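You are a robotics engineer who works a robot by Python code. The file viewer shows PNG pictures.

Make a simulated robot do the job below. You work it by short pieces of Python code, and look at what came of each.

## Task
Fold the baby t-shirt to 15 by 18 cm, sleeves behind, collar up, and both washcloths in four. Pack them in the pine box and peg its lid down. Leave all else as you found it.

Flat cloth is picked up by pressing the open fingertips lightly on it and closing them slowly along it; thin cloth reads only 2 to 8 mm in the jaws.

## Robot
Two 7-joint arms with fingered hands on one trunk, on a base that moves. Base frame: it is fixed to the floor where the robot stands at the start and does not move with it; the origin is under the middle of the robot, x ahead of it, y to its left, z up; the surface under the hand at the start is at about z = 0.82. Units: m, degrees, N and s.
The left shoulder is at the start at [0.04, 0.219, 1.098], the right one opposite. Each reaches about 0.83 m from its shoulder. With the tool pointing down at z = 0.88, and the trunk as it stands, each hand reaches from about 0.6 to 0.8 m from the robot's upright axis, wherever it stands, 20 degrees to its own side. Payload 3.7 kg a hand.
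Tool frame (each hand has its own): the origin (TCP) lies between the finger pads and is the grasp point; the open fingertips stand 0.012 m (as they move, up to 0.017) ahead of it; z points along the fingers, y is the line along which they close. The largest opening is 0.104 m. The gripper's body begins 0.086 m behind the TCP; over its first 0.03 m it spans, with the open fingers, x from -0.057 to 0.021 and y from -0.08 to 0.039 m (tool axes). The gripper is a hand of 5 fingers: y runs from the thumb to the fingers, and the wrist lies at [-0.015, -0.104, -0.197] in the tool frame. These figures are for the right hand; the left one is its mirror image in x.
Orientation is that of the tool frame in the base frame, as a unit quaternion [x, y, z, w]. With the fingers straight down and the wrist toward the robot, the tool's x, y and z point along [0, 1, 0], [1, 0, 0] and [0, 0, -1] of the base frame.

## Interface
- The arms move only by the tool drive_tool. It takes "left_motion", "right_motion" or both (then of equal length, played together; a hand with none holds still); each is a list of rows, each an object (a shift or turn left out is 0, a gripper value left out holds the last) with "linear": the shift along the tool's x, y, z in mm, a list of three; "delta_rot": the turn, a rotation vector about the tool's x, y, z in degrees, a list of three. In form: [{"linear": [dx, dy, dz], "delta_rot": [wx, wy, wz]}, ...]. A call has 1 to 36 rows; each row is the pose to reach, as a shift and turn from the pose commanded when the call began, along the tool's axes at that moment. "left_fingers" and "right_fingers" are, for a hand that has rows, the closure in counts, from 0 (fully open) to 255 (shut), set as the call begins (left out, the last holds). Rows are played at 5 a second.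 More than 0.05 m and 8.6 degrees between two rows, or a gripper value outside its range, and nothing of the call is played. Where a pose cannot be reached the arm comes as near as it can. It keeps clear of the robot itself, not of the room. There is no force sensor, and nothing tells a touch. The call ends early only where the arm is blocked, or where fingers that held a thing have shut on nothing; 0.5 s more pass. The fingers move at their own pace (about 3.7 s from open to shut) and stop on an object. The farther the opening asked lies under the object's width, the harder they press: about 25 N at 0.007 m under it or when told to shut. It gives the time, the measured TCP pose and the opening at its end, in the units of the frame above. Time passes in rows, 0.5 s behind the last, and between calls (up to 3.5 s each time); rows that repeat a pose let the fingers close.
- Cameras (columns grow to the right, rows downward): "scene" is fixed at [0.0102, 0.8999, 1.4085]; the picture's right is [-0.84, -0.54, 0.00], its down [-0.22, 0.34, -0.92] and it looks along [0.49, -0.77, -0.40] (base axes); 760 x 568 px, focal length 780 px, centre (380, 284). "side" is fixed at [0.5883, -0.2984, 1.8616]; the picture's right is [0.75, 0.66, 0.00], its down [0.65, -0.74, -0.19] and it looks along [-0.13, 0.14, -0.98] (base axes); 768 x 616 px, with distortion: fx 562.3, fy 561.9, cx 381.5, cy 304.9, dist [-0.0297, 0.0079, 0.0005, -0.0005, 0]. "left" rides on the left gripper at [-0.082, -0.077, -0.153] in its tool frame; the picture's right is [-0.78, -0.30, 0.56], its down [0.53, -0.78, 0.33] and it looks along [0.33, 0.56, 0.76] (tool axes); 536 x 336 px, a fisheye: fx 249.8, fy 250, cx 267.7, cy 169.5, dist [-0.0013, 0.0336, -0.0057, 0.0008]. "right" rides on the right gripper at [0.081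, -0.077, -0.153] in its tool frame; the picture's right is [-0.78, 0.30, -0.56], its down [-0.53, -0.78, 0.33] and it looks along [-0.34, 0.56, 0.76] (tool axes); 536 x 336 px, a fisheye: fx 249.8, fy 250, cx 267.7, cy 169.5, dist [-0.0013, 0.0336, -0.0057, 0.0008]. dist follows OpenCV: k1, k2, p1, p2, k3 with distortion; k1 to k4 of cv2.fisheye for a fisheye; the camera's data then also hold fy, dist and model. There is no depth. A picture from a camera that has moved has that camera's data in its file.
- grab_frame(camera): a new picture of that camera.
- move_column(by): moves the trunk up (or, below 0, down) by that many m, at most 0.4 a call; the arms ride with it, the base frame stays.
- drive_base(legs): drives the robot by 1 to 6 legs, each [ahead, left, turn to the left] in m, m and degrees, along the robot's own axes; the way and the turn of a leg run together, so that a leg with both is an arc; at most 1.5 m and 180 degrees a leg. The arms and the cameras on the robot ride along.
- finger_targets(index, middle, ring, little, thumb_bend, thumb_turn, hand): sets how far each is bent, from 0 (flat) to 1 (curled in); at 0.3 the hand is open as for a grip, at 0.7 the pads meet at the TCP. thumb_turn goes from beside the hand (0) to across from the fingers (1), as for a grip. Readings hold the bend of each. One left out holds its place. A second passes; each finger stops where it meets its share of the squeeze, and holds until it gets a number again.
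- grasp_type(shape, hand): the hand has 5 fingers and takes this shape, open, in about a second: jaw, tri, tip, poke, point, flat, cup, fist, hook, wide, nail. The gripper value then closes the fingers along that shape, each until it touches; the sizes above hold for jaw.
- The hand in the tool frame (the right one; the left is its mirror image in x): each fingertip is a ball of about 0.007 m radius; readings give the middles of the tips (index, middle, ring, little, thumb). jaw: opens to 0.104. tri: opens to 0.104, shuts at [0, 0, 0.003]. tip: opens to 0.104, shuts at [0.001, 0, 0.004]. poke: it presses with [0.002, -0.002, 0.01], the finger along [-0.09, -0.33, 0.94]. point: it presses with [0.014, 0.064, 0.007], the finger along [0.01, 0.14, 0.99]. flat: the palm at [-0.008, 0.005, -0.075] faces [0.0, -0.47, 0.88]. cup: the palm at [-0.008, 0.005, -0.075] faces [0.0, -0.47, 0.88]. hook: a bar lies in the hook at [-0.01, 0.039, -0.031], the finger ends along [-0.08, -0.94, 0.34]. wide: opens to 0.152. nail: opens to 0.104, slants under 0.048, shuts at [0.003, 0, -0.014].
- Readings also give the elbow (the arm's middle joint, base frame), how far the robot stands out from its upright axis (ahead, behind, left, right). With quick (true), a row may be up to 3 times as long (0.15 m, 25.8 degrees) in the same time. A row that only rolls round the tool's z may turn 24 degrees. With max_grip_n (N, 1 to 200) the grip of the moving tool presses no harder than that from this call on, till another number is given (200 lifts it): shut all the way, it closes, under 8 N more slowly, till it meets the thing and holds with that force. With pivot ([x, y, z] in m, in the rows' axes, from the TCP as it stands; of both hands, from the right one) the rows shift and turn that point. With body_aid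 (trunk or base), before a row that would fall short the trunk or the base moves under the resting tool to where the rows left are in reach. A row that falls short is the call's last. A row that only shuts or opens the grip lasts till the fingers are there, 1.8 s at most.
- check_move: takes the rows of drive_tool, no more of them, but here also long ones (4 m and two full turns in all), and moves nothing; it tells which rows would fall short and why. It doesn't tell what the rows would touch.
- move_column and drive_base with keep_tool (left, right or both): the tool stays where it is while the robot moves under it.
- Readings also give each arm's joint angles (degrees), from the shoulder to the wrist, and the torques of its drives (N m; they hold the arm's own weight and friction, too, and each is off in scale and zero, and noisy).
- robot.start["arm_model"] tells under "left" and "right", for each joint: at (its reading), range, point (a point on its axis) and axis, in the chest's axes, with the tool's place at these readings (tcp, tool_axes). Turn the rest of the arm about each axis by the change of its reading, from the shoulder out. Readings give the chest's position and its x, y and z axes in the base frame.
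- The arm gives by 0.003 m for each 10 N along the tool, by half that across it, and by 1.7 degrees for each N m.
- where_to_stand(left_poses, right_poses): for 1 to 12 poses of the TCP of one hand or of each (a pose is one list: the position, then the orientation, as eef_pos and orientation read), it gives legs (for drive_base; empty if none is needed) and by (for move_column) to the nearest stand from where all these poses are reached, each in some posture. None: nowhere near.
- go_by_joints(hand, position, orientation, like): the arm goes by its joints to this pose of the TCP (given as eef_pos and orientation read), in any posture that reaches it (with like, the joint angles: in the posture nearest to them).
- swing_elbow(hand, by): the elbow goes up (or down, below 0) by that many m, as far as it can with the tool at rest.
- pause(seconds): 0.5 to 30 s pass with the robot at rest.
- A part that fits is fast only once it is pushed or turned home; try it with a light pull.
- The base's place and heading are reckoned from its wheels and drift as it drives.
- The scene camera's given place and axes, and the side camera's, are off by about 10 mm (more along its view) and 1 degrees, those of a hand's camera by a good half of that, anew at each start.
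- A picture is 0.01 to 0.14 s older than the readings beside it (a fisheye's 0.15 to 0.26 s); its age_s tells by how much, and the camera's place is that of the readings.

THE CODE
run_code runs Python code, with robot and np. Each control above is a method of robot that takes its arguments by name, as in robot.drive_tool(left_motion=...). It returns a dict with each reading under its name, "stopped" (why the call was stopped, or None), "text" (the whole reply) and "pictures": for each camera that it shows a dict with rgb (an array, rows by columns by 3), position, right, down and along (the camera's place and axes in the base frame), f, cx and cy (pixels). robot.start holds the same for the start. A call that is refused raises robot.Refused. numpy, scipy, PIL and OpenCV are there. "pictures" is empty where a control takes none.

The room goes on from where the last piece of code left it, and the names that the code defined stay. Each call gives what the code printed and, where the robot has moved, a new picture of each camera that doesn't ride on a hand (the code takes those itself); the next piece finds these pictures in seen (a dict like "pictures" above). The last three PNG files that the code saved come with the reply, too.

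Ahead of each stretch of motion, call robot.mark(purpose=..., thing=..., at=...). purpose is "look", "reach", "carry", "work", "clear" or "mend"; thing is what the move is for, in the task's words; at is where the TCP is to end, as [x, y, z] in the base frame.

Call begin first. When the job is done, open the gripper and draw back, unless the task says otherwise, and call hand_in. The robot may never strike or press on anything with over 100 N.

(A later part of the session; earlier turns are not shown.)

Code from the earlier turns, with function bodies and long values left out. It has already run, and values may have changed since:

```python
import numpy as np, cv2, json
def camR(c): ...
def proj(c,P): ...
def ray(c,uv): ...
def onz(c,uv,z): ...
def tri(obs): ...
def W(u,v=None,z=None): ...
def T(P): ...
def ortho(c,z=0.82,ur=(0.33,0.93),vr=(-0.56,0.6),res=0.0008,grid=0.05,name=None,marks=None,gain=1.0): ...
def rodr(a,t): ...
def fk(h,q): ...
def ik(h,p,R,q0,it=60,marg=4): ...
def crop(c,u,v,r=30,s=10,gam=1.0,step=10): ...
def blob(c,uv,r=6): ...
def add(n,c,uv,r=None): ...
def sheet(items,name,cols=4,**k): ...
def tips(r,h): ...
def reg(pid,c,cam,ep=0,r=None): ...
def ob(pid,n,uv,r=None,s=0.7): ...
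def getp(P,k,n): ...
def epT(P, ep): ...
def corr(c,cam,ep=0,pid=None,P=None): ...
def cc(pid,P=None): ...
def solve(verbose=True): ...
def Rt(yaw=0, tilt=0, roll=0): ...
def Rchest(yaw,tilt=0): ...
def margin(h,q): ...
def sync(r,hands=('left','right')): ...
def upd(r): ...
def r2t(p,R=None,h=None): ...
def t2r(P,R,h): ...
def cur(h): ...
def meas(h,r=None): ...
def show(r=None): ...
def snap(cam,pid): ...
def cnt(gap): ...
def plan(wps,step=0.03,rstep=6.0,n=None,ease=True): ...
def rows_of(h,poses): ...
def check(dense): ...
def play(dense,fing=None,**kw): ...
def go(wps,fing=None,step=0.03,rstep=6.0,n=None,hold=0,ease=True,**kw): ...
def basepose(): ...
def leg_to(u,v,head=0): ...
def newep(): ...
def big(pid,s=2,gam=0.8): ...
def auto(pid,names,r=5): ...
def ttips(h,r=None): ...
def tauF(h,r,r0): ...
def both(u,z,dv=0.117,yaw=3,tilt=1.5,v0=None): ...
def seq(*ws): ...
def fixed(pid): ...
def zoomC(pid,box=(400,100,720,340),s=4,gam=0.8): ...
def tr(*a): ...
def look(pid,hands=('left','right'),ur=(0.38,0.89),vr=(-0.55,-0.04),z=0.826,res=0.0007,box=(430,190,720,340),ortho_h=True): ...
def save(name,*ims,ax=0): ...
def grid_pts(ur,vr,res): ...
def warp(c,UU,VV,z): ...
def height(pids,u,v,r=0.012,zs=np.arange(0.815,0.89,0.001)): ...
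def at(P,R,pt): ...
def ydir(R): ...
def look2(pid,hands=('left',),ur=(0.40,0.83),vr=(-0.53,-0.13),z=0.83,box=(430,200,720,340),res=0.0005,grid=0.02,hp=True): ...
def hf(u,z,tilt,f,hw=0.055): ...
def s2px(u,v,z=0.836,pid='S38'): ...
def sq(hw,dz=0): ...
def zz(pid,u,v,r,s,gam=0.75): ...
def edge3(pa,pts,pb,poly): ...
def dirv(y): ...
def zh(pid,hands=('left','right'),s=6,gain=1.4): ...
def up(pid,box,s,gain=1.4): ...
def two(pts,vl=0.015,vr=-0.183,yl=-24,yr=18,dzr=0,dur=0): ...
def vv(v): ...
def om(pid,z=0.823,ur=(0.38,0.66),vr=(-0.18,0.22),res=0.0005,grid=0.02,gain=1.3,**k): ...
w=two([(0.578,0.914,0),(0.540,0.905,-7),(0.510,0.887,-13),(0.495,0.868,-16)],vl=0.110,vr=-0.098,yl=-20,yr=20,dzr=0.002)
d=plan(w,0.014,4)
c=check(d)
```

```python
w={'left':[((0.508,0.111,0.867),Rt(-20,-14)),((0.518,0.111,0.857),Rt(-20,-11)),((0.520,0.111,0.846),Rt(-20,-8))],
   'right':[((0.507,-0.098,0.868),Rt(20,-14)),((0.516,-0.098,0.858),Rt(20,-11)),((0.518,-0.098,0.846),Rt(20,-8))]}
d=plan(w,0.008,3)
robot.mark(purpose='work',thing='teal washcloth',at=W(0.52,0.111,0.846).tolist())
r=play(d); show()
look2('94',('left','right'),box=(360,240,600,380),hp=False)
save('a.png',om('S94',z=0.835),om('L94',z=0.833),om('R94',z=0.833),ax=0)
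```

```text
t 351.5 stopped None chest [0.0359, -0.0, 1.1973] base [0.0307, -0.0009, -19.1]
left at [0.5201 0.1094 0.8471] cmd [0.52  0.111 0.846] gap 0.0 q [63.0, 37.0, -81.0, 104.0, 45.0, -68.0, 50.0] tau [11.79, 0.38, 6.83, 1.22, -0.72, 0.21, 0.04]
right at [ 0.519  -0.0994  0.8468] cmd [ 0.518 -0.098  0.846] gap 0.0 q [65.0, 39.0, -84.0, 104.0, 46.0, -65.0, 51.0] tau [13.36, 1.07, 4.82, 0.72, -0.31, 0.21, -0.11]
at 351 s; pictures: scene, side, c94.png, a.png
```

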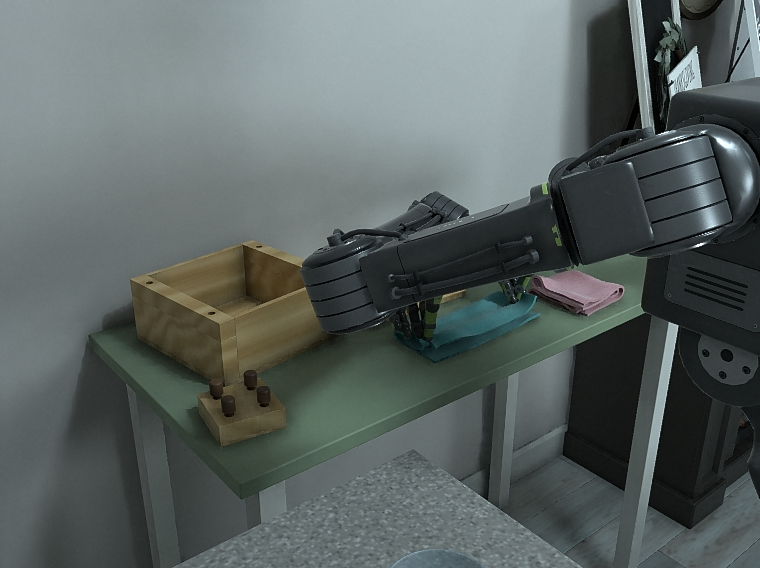

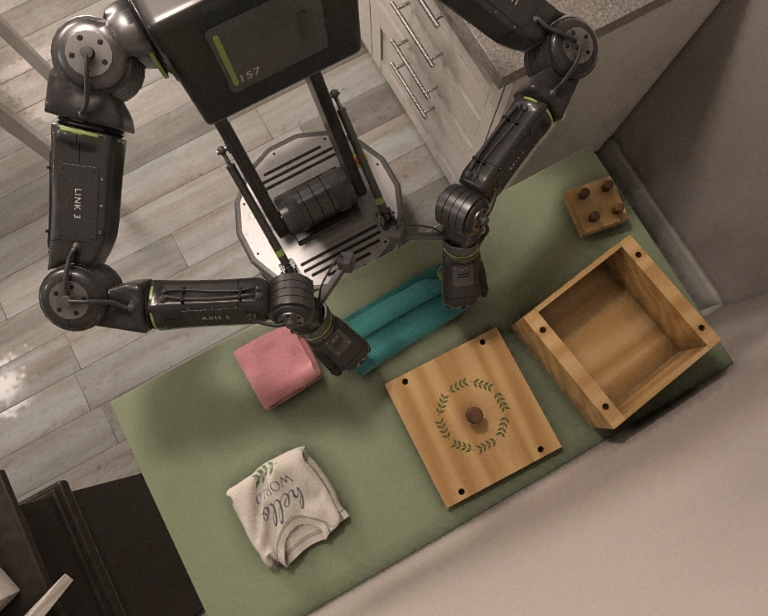

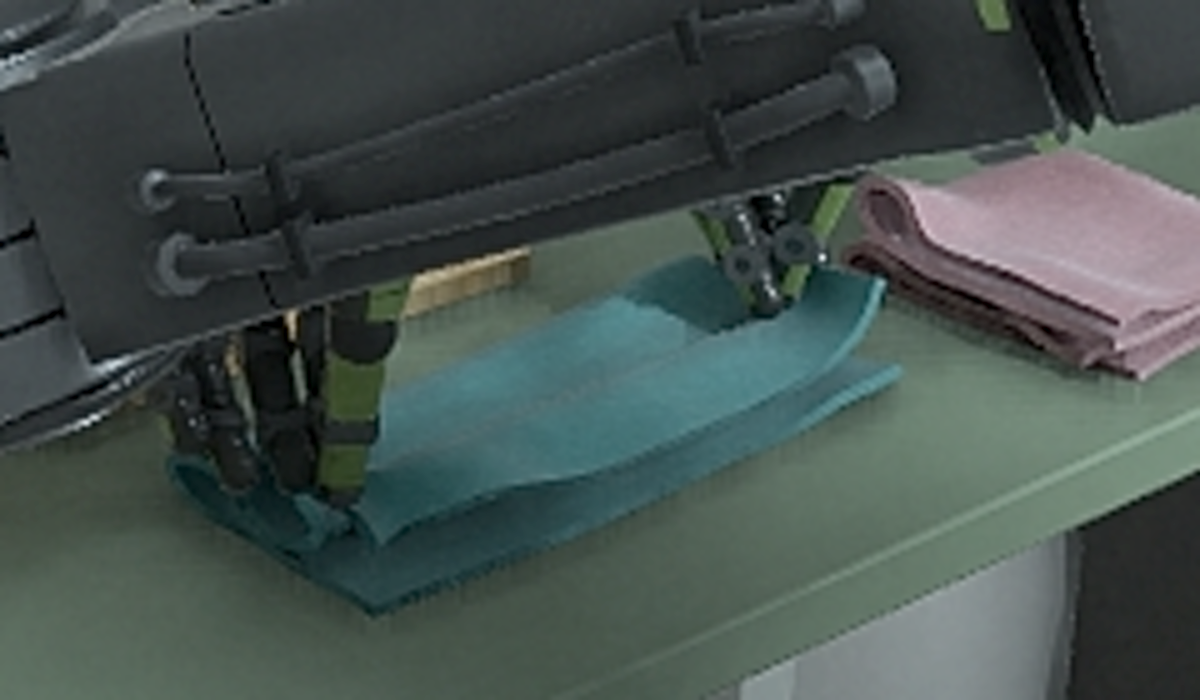

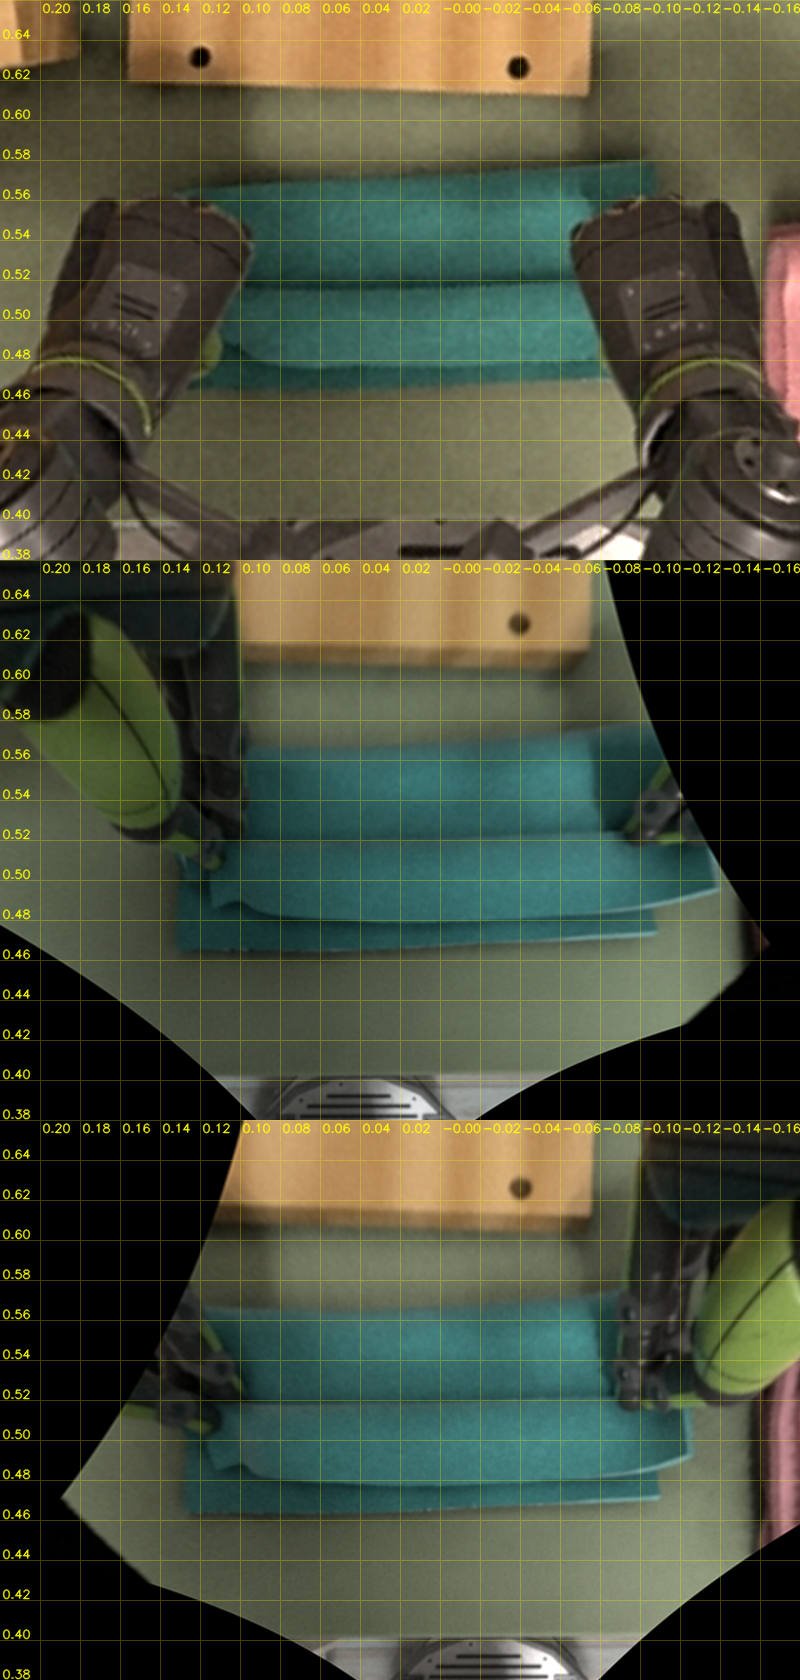

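```python
pts=[(0.535,0.868,-6),(0.572,0.892,0),(0.612,0.900,4)]
w=two(pts,vl=0.111,vr=-0.096,yl=-20,yr=20,dzr=0.004)
d=plan(w,0.014,4)
robot.mark(purpose='mend',thing='teal washcloth',at=W(0.612,0.111,0.90).tolist())
r=play(d)
pts=[(0.580,0.896,0),(0.552,0.880,-6),(0.537,0.862,-10)]
w=two(pts,vl=0.112,vr=-0.095,yl=-20,yr=20,dzr=0.003)
d=plan(w,0.012,4)
robot.mark(purpose='work',thing='teal washcloth',at=W(0.537,0.112,0.862).tolist())
r=play(d); show()
look2('95',('left','right'),box=(360,240,600,380),hp=False)
save('a.png',om('S95',z=0.835),om('L95',z=0.833),om('R95',z=0.833),ax=0)
```

```text
t 356.3 stopped None chest [0.0367, -0.0004, 1.1988] base [0.0308, -0.0009, -19.1]
left at [0.5368 0.1105 0.8623] cmd [0.537 0.112 0.862] gap 0.0 q [65.0, 35.0, -79.0, 100.0, 50.0, -70.0, 46.0] tau [13.18, 0.33, 7.38, 2.2, -0.51, 0.36, 0.15]
right at [ 0.5379 -0.096   0.8652] cmd [ 0.537 -0.095  0.865] gap 0.0 q [67.0, 37.0, -82.0, 99.0, 52.0, -67.0, 46.0] tau [14.56, 0.69, 5.11, 0.84, -0.24, 0.23, -0.01]
at 356 s; pictures: scene, side, c95.png, a.png
```

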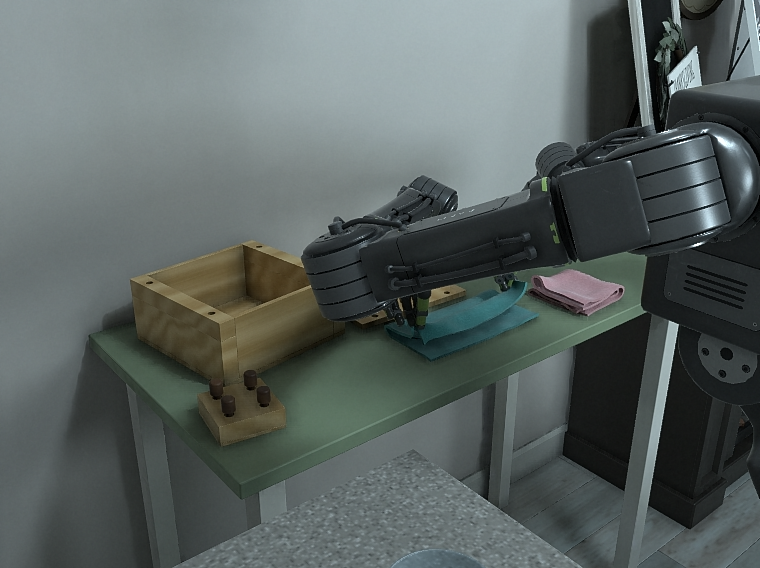

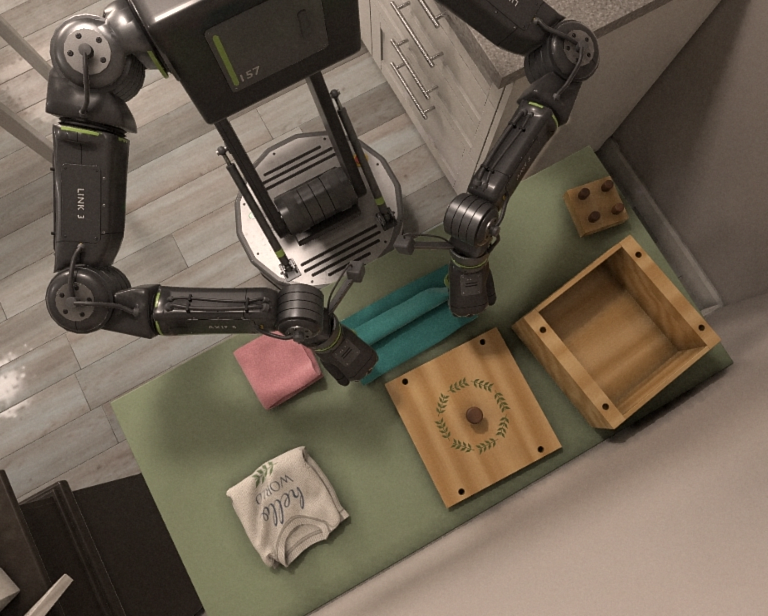

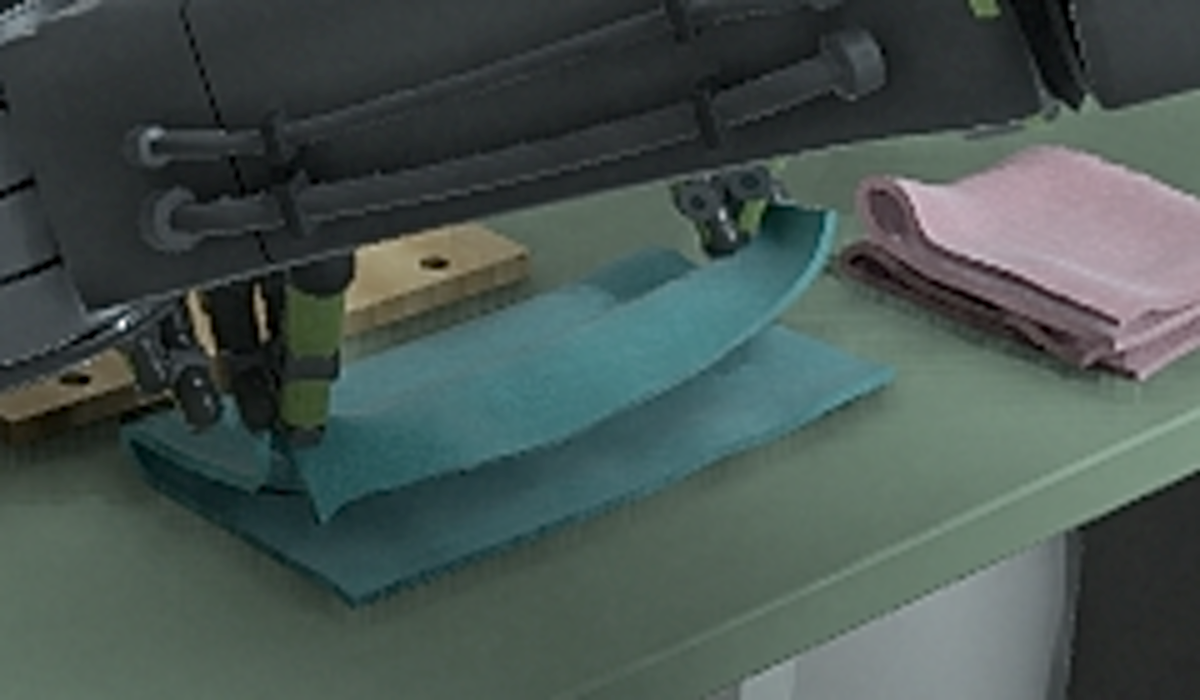

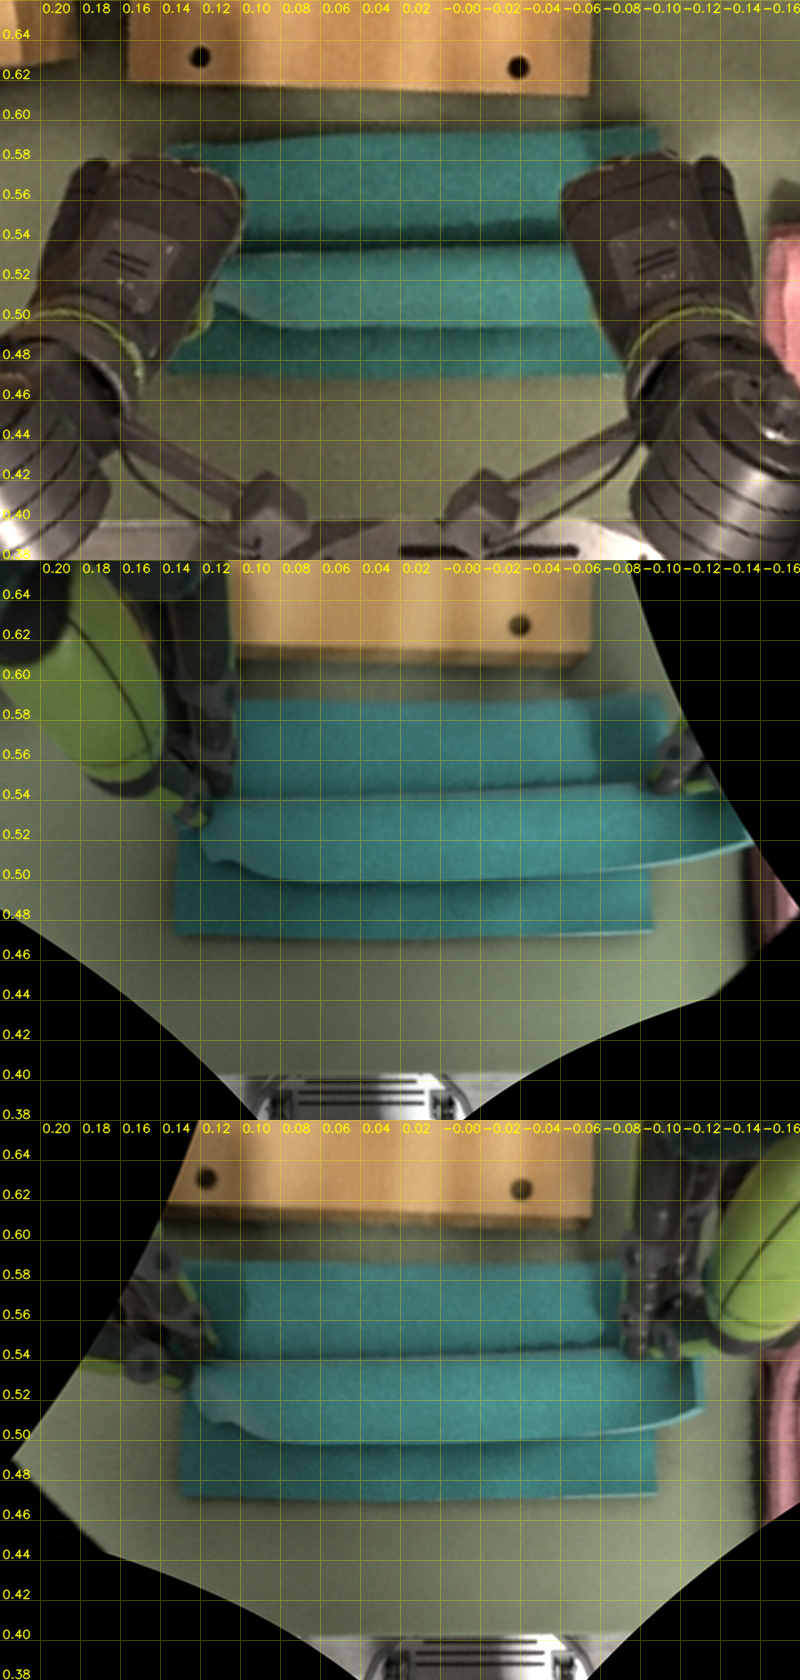

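```python
w={'left':[((0.531,0.113,0.851),Rt(-20,-7)),((0.528,0.113,0.842),Rt(-20,-4))],
   'right':[((0.529,-0.094,0.852),Rt(20,-7)),((0.523,-0.094,0.842),Rt(20,-4))]}
robot.mark(purpose='work',thing='teal washcloth',at=W(0.528,0.113,0.842).tolist())
r=play(plan(w,0.008,3))
robot.mark(purpose='clear',thing='teal washcloth',at=W(0.51,0.118,0.90).tolist())
d={}
for h,yw in (('left',-20),('right',20)):
    P,Rr=w[h][-1]; P=np.array(P); dv=np.array([np.cos(np.radians(yw)),np.sin(np.radians(yw)),0])
    rows=[(P,Rr)]*6+[(P-dv*0.012*k/5,Rr) for k in range(1,6)]
    Pe=rows[-1][0]
    rows+=[(Pe+np.array([0,0,z]),Rr) for z in (0.006,0.018,0.035,0.05,0.06)]
    d[h]=rows
r=play(d,{'left':cnt(0.03),'right':cnt(0.03)}); show()
look2('96',('left','right'),box=(360,240,600,380),hp=False)
save('a.png',om('S96',z=0.83),om('L96',z=0.828),om('R96',z=0.828),ax=0)
```

```text
t 362.6 stopped None chest [0.0361, -0.0003, 1.1976] base [0.0307, -0.0009, -19.1]
left at [0.5162 0.1155 0.9023] cmd [0.5167 0.1171 0.902 ] gap 0.0297 q [66.0, 41.0, -78.0, 112.0, 47.0, -72.0, 51.0] tau [12.39, 0.58, 7.67, 1.82, -0.51, 0.41, 0.08]
right at [ 0.5124 -0.0998  0.9025] cmd [ 0.5117 -0.0981  0.902 ] gap 0.0304 q [68.0, 43.0, -81.0, 113.0, 47.0, -69.0, 53.0] tau [14.07, 0.84, 5.27, 0.66, -0.2, 0.23, -0.07]
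at 363 s; pictures: scene, side, c96.png, a.png
```

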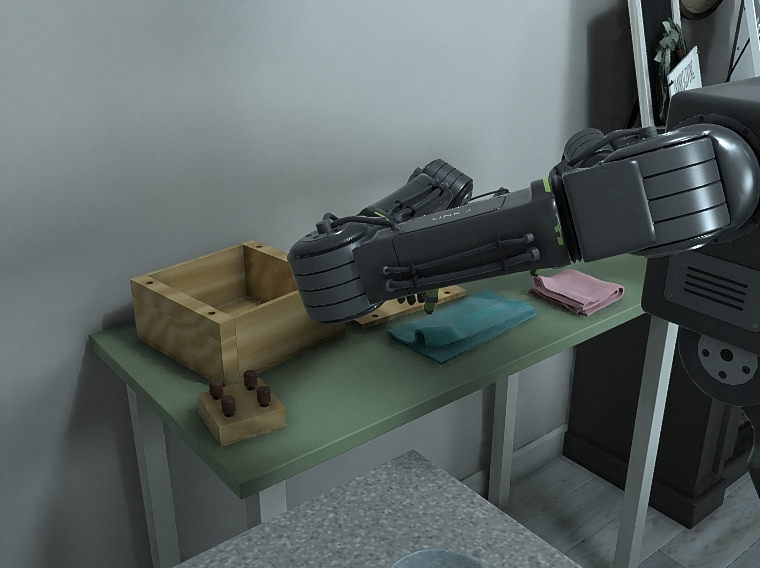

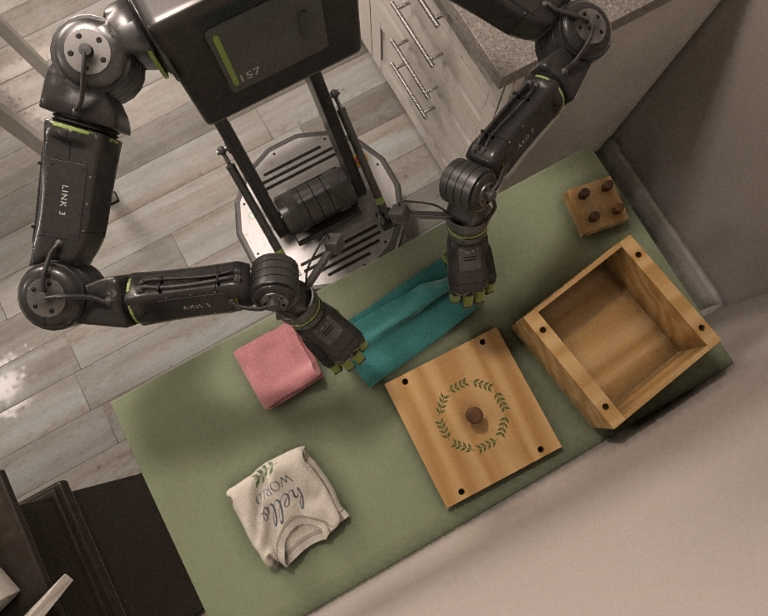

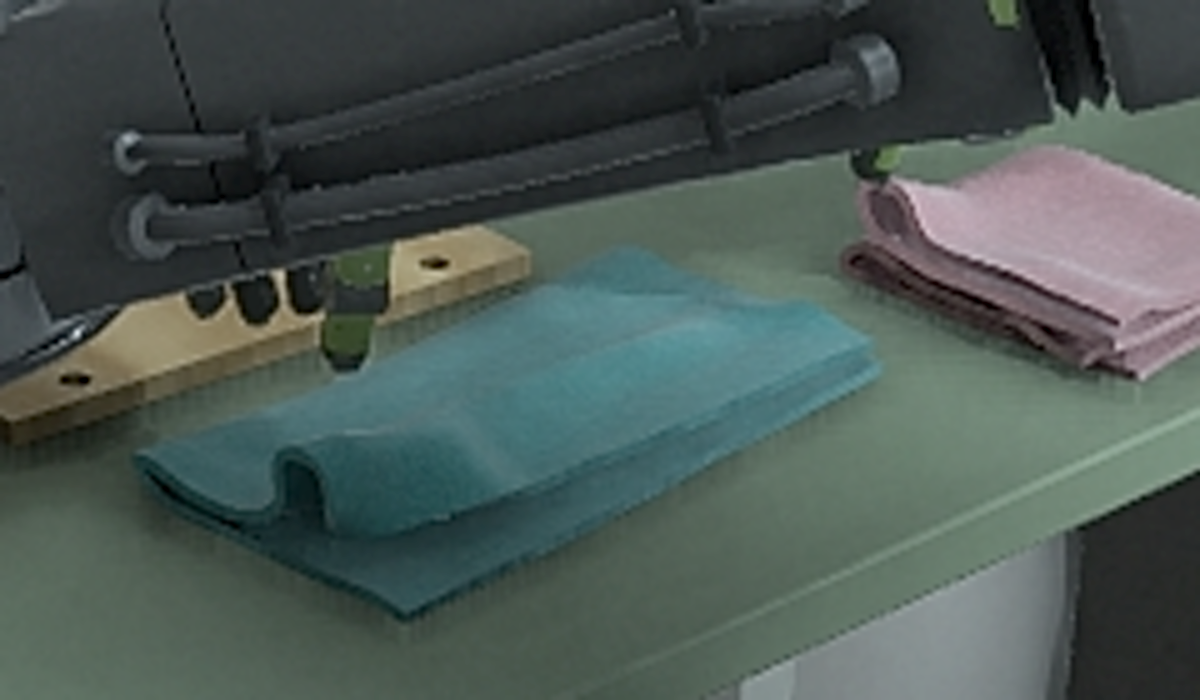

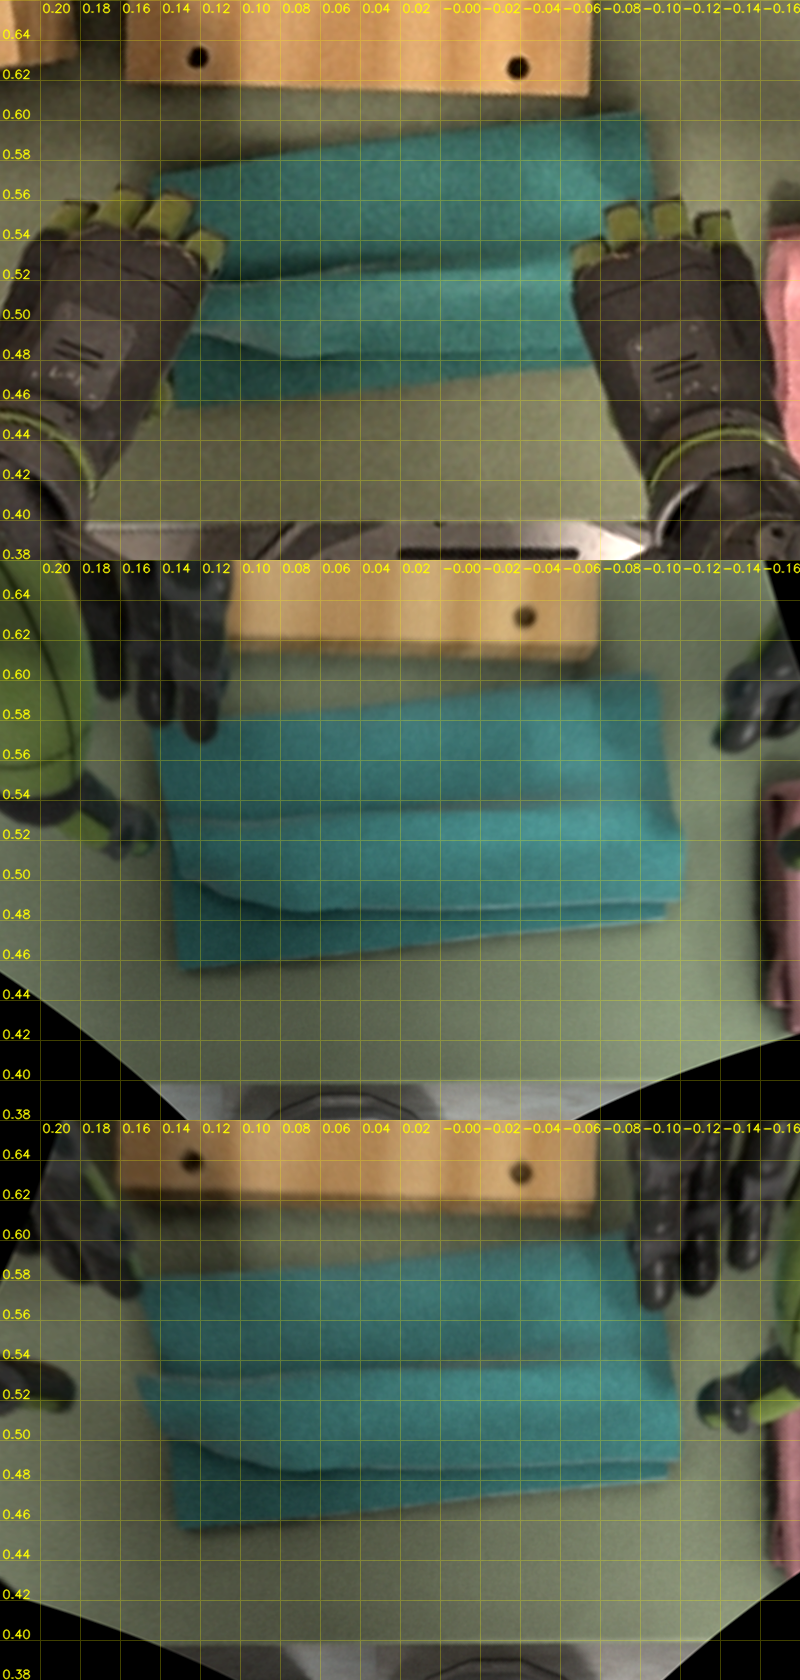

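```python
def onv(pid,uv,v):
    c=cc(pid); o=T(np.array(c['position'])); p=T(onz(c,uv,0.82)); t=(v-o[1])/(p[1]-o[1]); return o+t*(p-o)
for uv in [(420,330),(414,343),(426.4,346),(441,362.5),(387,332)]:
    print(uv,np.round(onv('C96',uv,0.136),4),np.round(T(onz(cc('C96'),uv,0.826)),4))
print(ttips('left'))
print(ttips('right'))
save('a.png',up('C96',(380,290,500,370),9))
```

```text
(420, 330) [0.5006 0.136  0.8625] [0.5543 0.0878 0.826 ]
(414, 343) [0.5138 0.136  0.8347] [0.5262 0.1251 0.826 ]
(426.4, 346) [0.4852 0.136  0.8413] [0.5065 0.1165 0.826 ]
(441, 362.5) [0.4518 0.136  0.8272] [0.4534 0.1345 0.826 ]
(387, 332) [0.5802 0.136  0.8274] [0.5823 0.1343 0.826 ]
[[0.5343 0.1031 0.8969]
 [0.5404 0.1182 0.8963]
 [0.5471 0.1335 0.9004]
 [0.5556 0.1473 0.9116]
 [0.494  0.1233 0.9014]]
[[ 0.5311 -0.0868  0.8969]
 [ 0.5364 -0.1031  0.8967]
 [ 0.5429 -0.1182  0.9009]
 [ 0.5507 -0.1307  0.9129]
 [ 0.4907 -0.1078  0.9006]]
at 363 s; pictures: a.png
```

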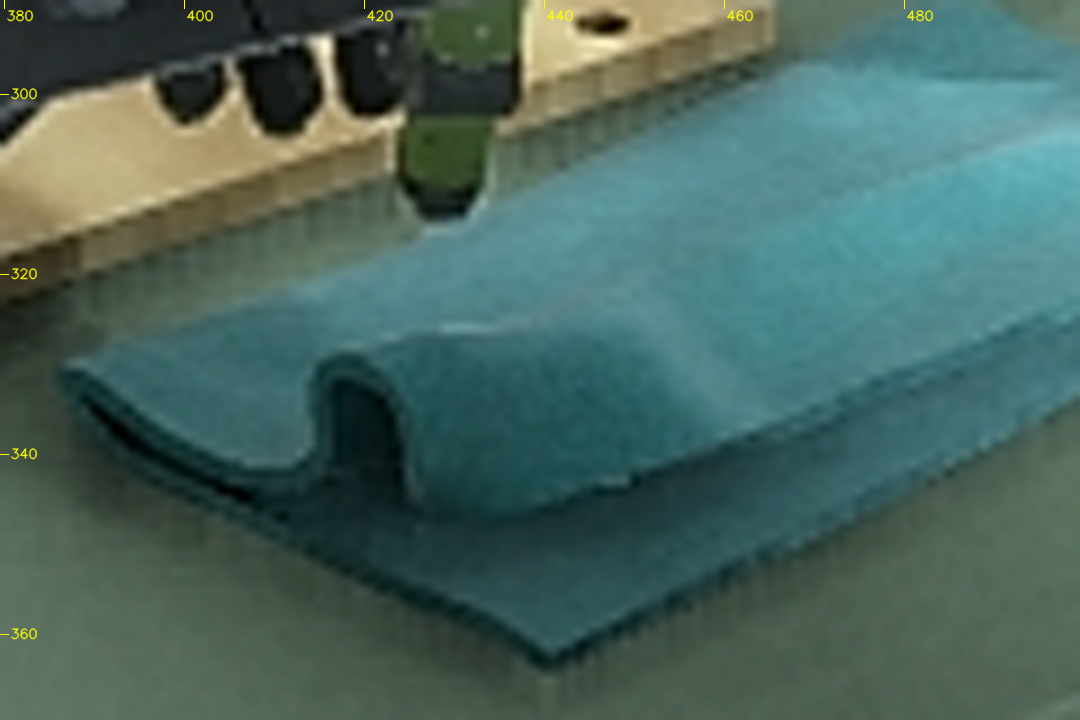

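```python
RL=Rt(-6,-12)
mid=np.array([0.011,0.037,0.009])
PL=at((0.548,0.124,0.862),RL,mid)
print(PL)
w={'left':[(PL,RL)],'right':[((0.525,-0.095,0.905),Rt(58,0)),((0.540,-0.085,0.885),Rt(96,4))]}
d=plan(w,0.02,8)
c=check(d); print(c[:100],len(d['left']))
if c.startswith('every'):
    robot.mark(purpose='reach',thing='teal washcloth',at=W(*np.array(PL).ravel()[:3]).tolist())
    r=play(d,{'left':cnt(0.06),'right':cnt(0.041)}); show()
    print(ttips('left')); print(ttips('right'))
    look2('97',('left','right'),box=(360,240,600,380))
```

```text
(array([0.5127, 0.1166, 0.8785]), array([[ 0.4321,  0.8821, -0.1875],
       [ 0.9018, -0.4226,  0.0898],
       [ 0.    , -0.2079, -0.9781]]))
Traceback (most recent call last):
  File "code144", line 6, in <module>
    d=plan(w,0.02,8)
  File "code12", line 9, in plan
    hs=list(wps); full={h:[cur(h)]+[(np.array(p,float),R) for p,R in wps[h]] for h in hs}; m=len(full[hs[0]])
                                     ~~~~~~~~^^^^^^^^^
ValueError: setting an array element with a sequence. The requested array has an inhomogeneous shape after 2 dimensions. The detected shape was (2, 3) + inhomogeneous part.
at 363 s; pictures: none, as the robot has not moved
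```

```python
PLr=at((0.548,0.124,0.860),RL,mid)
w={'left':[((0.516,0.117,0.895),Rt(-12,-9)),PLr],'right':[((0.525,-0.095,0.905),Rt(58,0)),((0.540,-0.085,0.885),Rt(96,4))]}
d=plan(w,0.02,8)
c=check(d); print(c[:100],len(d['left']))
if c.startswith('every'):
    robot.mark(purpose='reach',thing='teal washcloth',at=W(*PLr[0]).tolist())
    r=play(d,{'left':cnt(0.06),'right':cnt(0.041)}); show()
    print(ttips('left')); print(ttips('right'))
    look2('97',('left','right'),box=(360,240,600,380))
```

```text
every row is in reach
left fingertips at the last pose, as now bent (base frame): [[0.535, -0.07, 0. 13
t 365.7 stopped None chest [0.0366, -0.0005, 1.1973] base [0.0308, -0.0009, -19.1]
left at [0.5123 0.1156 0.877 ] cmd [0.5127 0.1166 0.8765] gap 0.0593 q [66.0, 36.0, -79.0, 106.0, 48.0, -81.0, 63.0] tau [12.59, -0.01, 7.4, 2.22, -0.51, 0.26, 0.16]
right at [ 0.5412 -0.0857  0.8851] cmd [ 0.54  -0.085  0.885] gap 0.0398 q [67.0, 35.0, -75.0, 76.0, 108.0, -66.0, -66.0] tau [16.87, 0.29, 4.97, 0.67, 0.96, 0.14, -0.03]
[[0.5463 0.105  0.8657]
 [0.5484 0.1226 0.8658]
 [0.5508 0.1391 0.8694]
 [0.5584 0.1547 0.8809]
 [0.475  0.1191 0.8815]]
[[ 0.5328 -0.0591  0.8831]
 [ 0.5498 -0.0561  0.8829]
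 [ 0.5663 -0.0556  0.8869]
 [ 0.58   -0.0521  0.899 ]
 [ 0.5439 -0.1128  0.8801]]
at 366 s; pictures: scene, side, c97.png, h97.png
```

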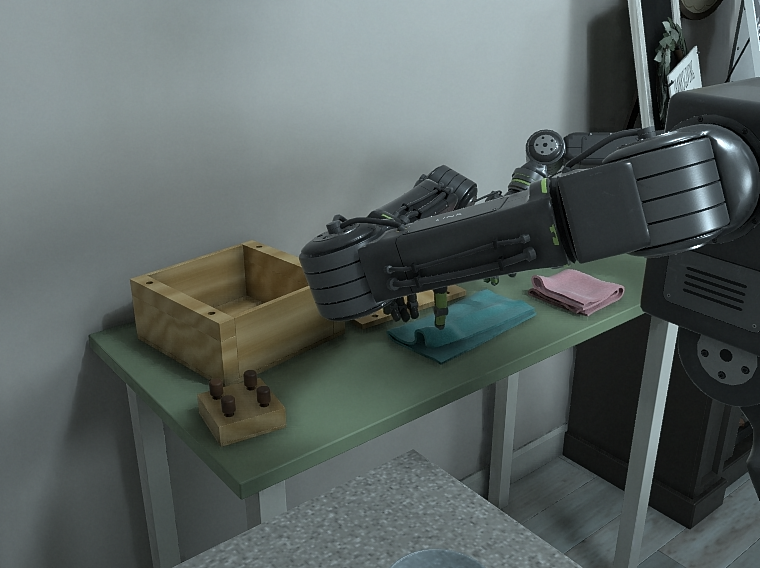

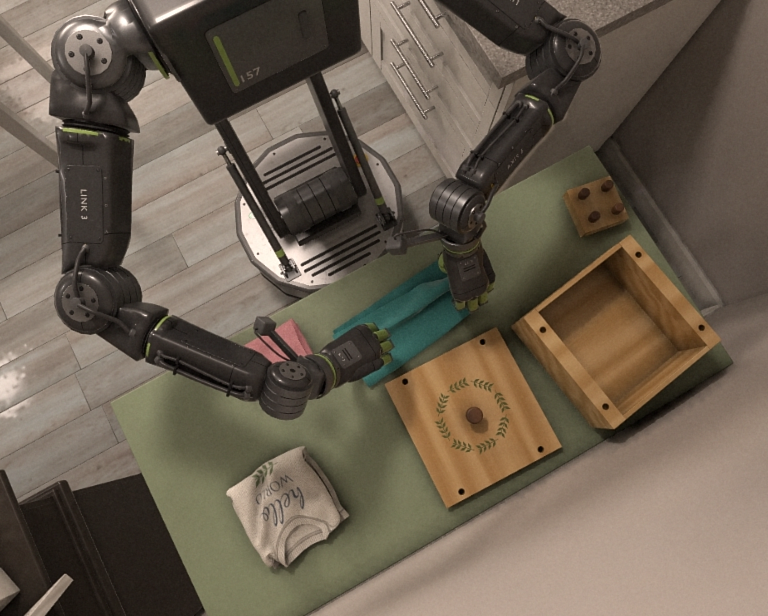

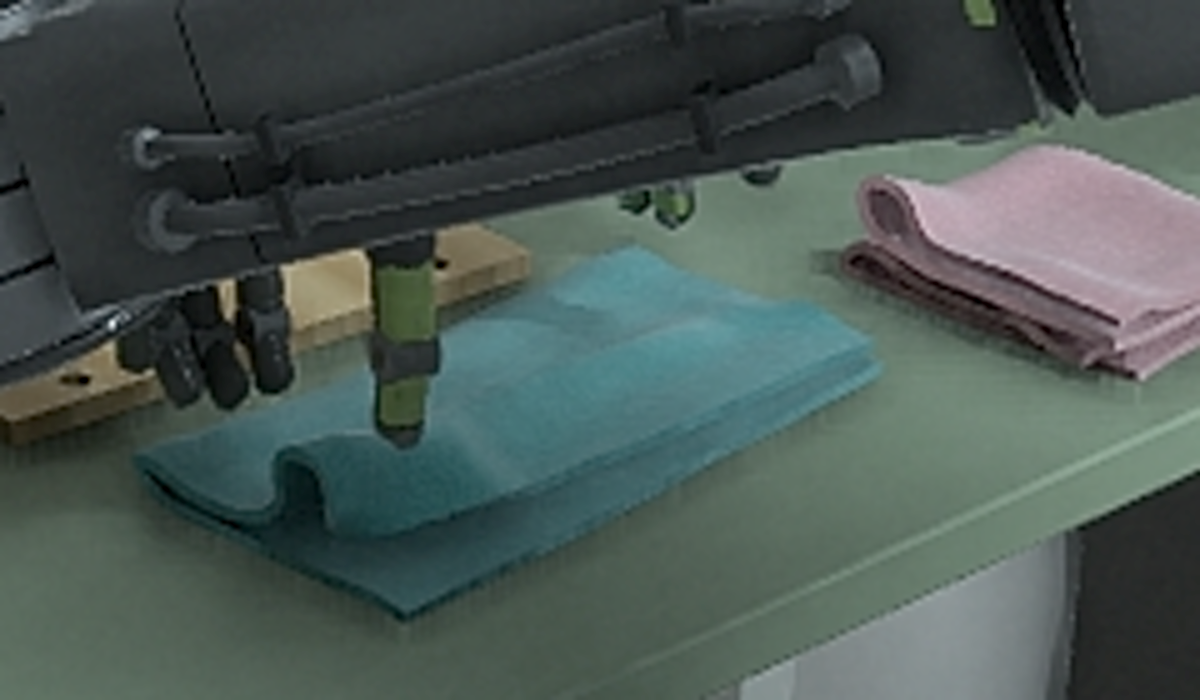

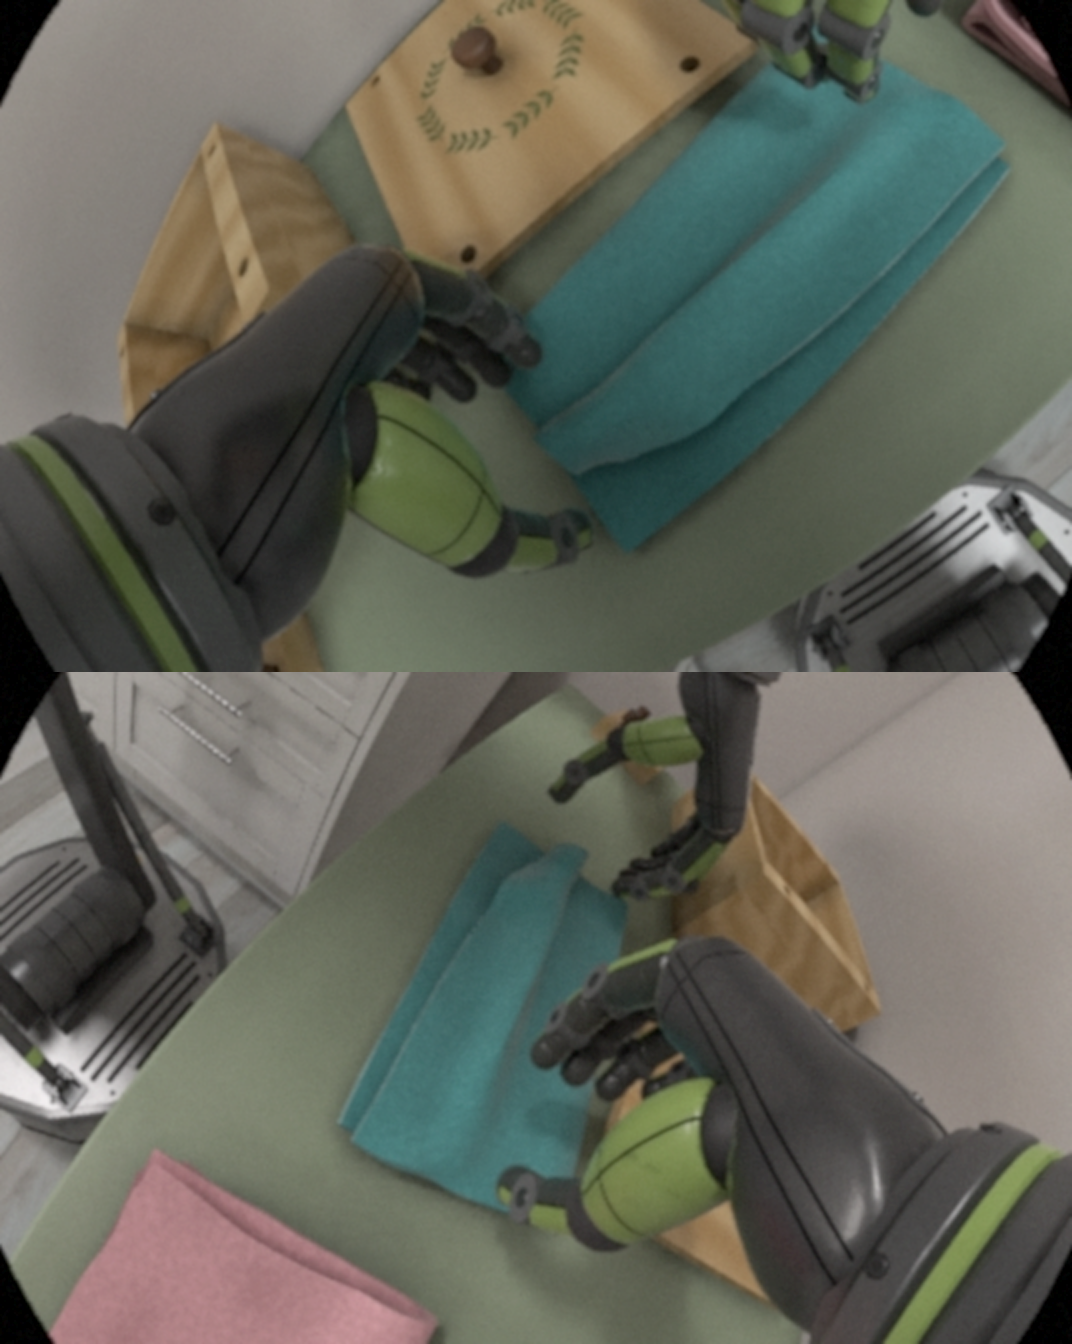

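```python
w={'left':[((0.508,0.111,0.856),RL),((0.495,0.110,0.851),RL),((0.455,0.108,0.850),RL),((0.420,0.106,0.850),RL),((0.405,0.112,0.885),RL)]}
d=plan(w,0.010,5)
c=check(d); print(c[:60],len(d['left']))
if c.startswith('every'):
    robot.mark(purpose='work',thing='teal washcloth',at=W(0.42,0.106,0.85).tolist())
    r=play(d); show()
    look2('98',('left','right'),box=(360,240,600,380))
    save('a.png',om('S98',z=0.83),om('R98',z=0.828),ax=0)
```

```text
every row is in reach
left fingertips at the last pose, as n 18
t 369.6 stopped None chest [0.0363, -0.0003, 1.1985] base [0.0308, -0.0009, -19.1]
left at [0.4049 0.1112 0.8852] cmd [0.405 0.112 0.885] gap 0.0596 q [62.0, 40.0, -81.0, 129.0, 42.0, -91.0, 78.0] tau [10.54, -0.08, 6.38, 2.35, -0.54, 0.02, 0.11]
right at [ 0.5409 -0.0863  0.8849] cmd [ 0.54  -0.085  0.885] gap 0.0398 q [67.0, 35.0, -76.0, 76.0, 108.0, -66.0, -66.0] tau [16.0, 0.64, 5.04, 1.2, 1.01, 0.25, -0.04]
at 370 s; pictures: scene, side, c98.png, h98.png, a.png
```

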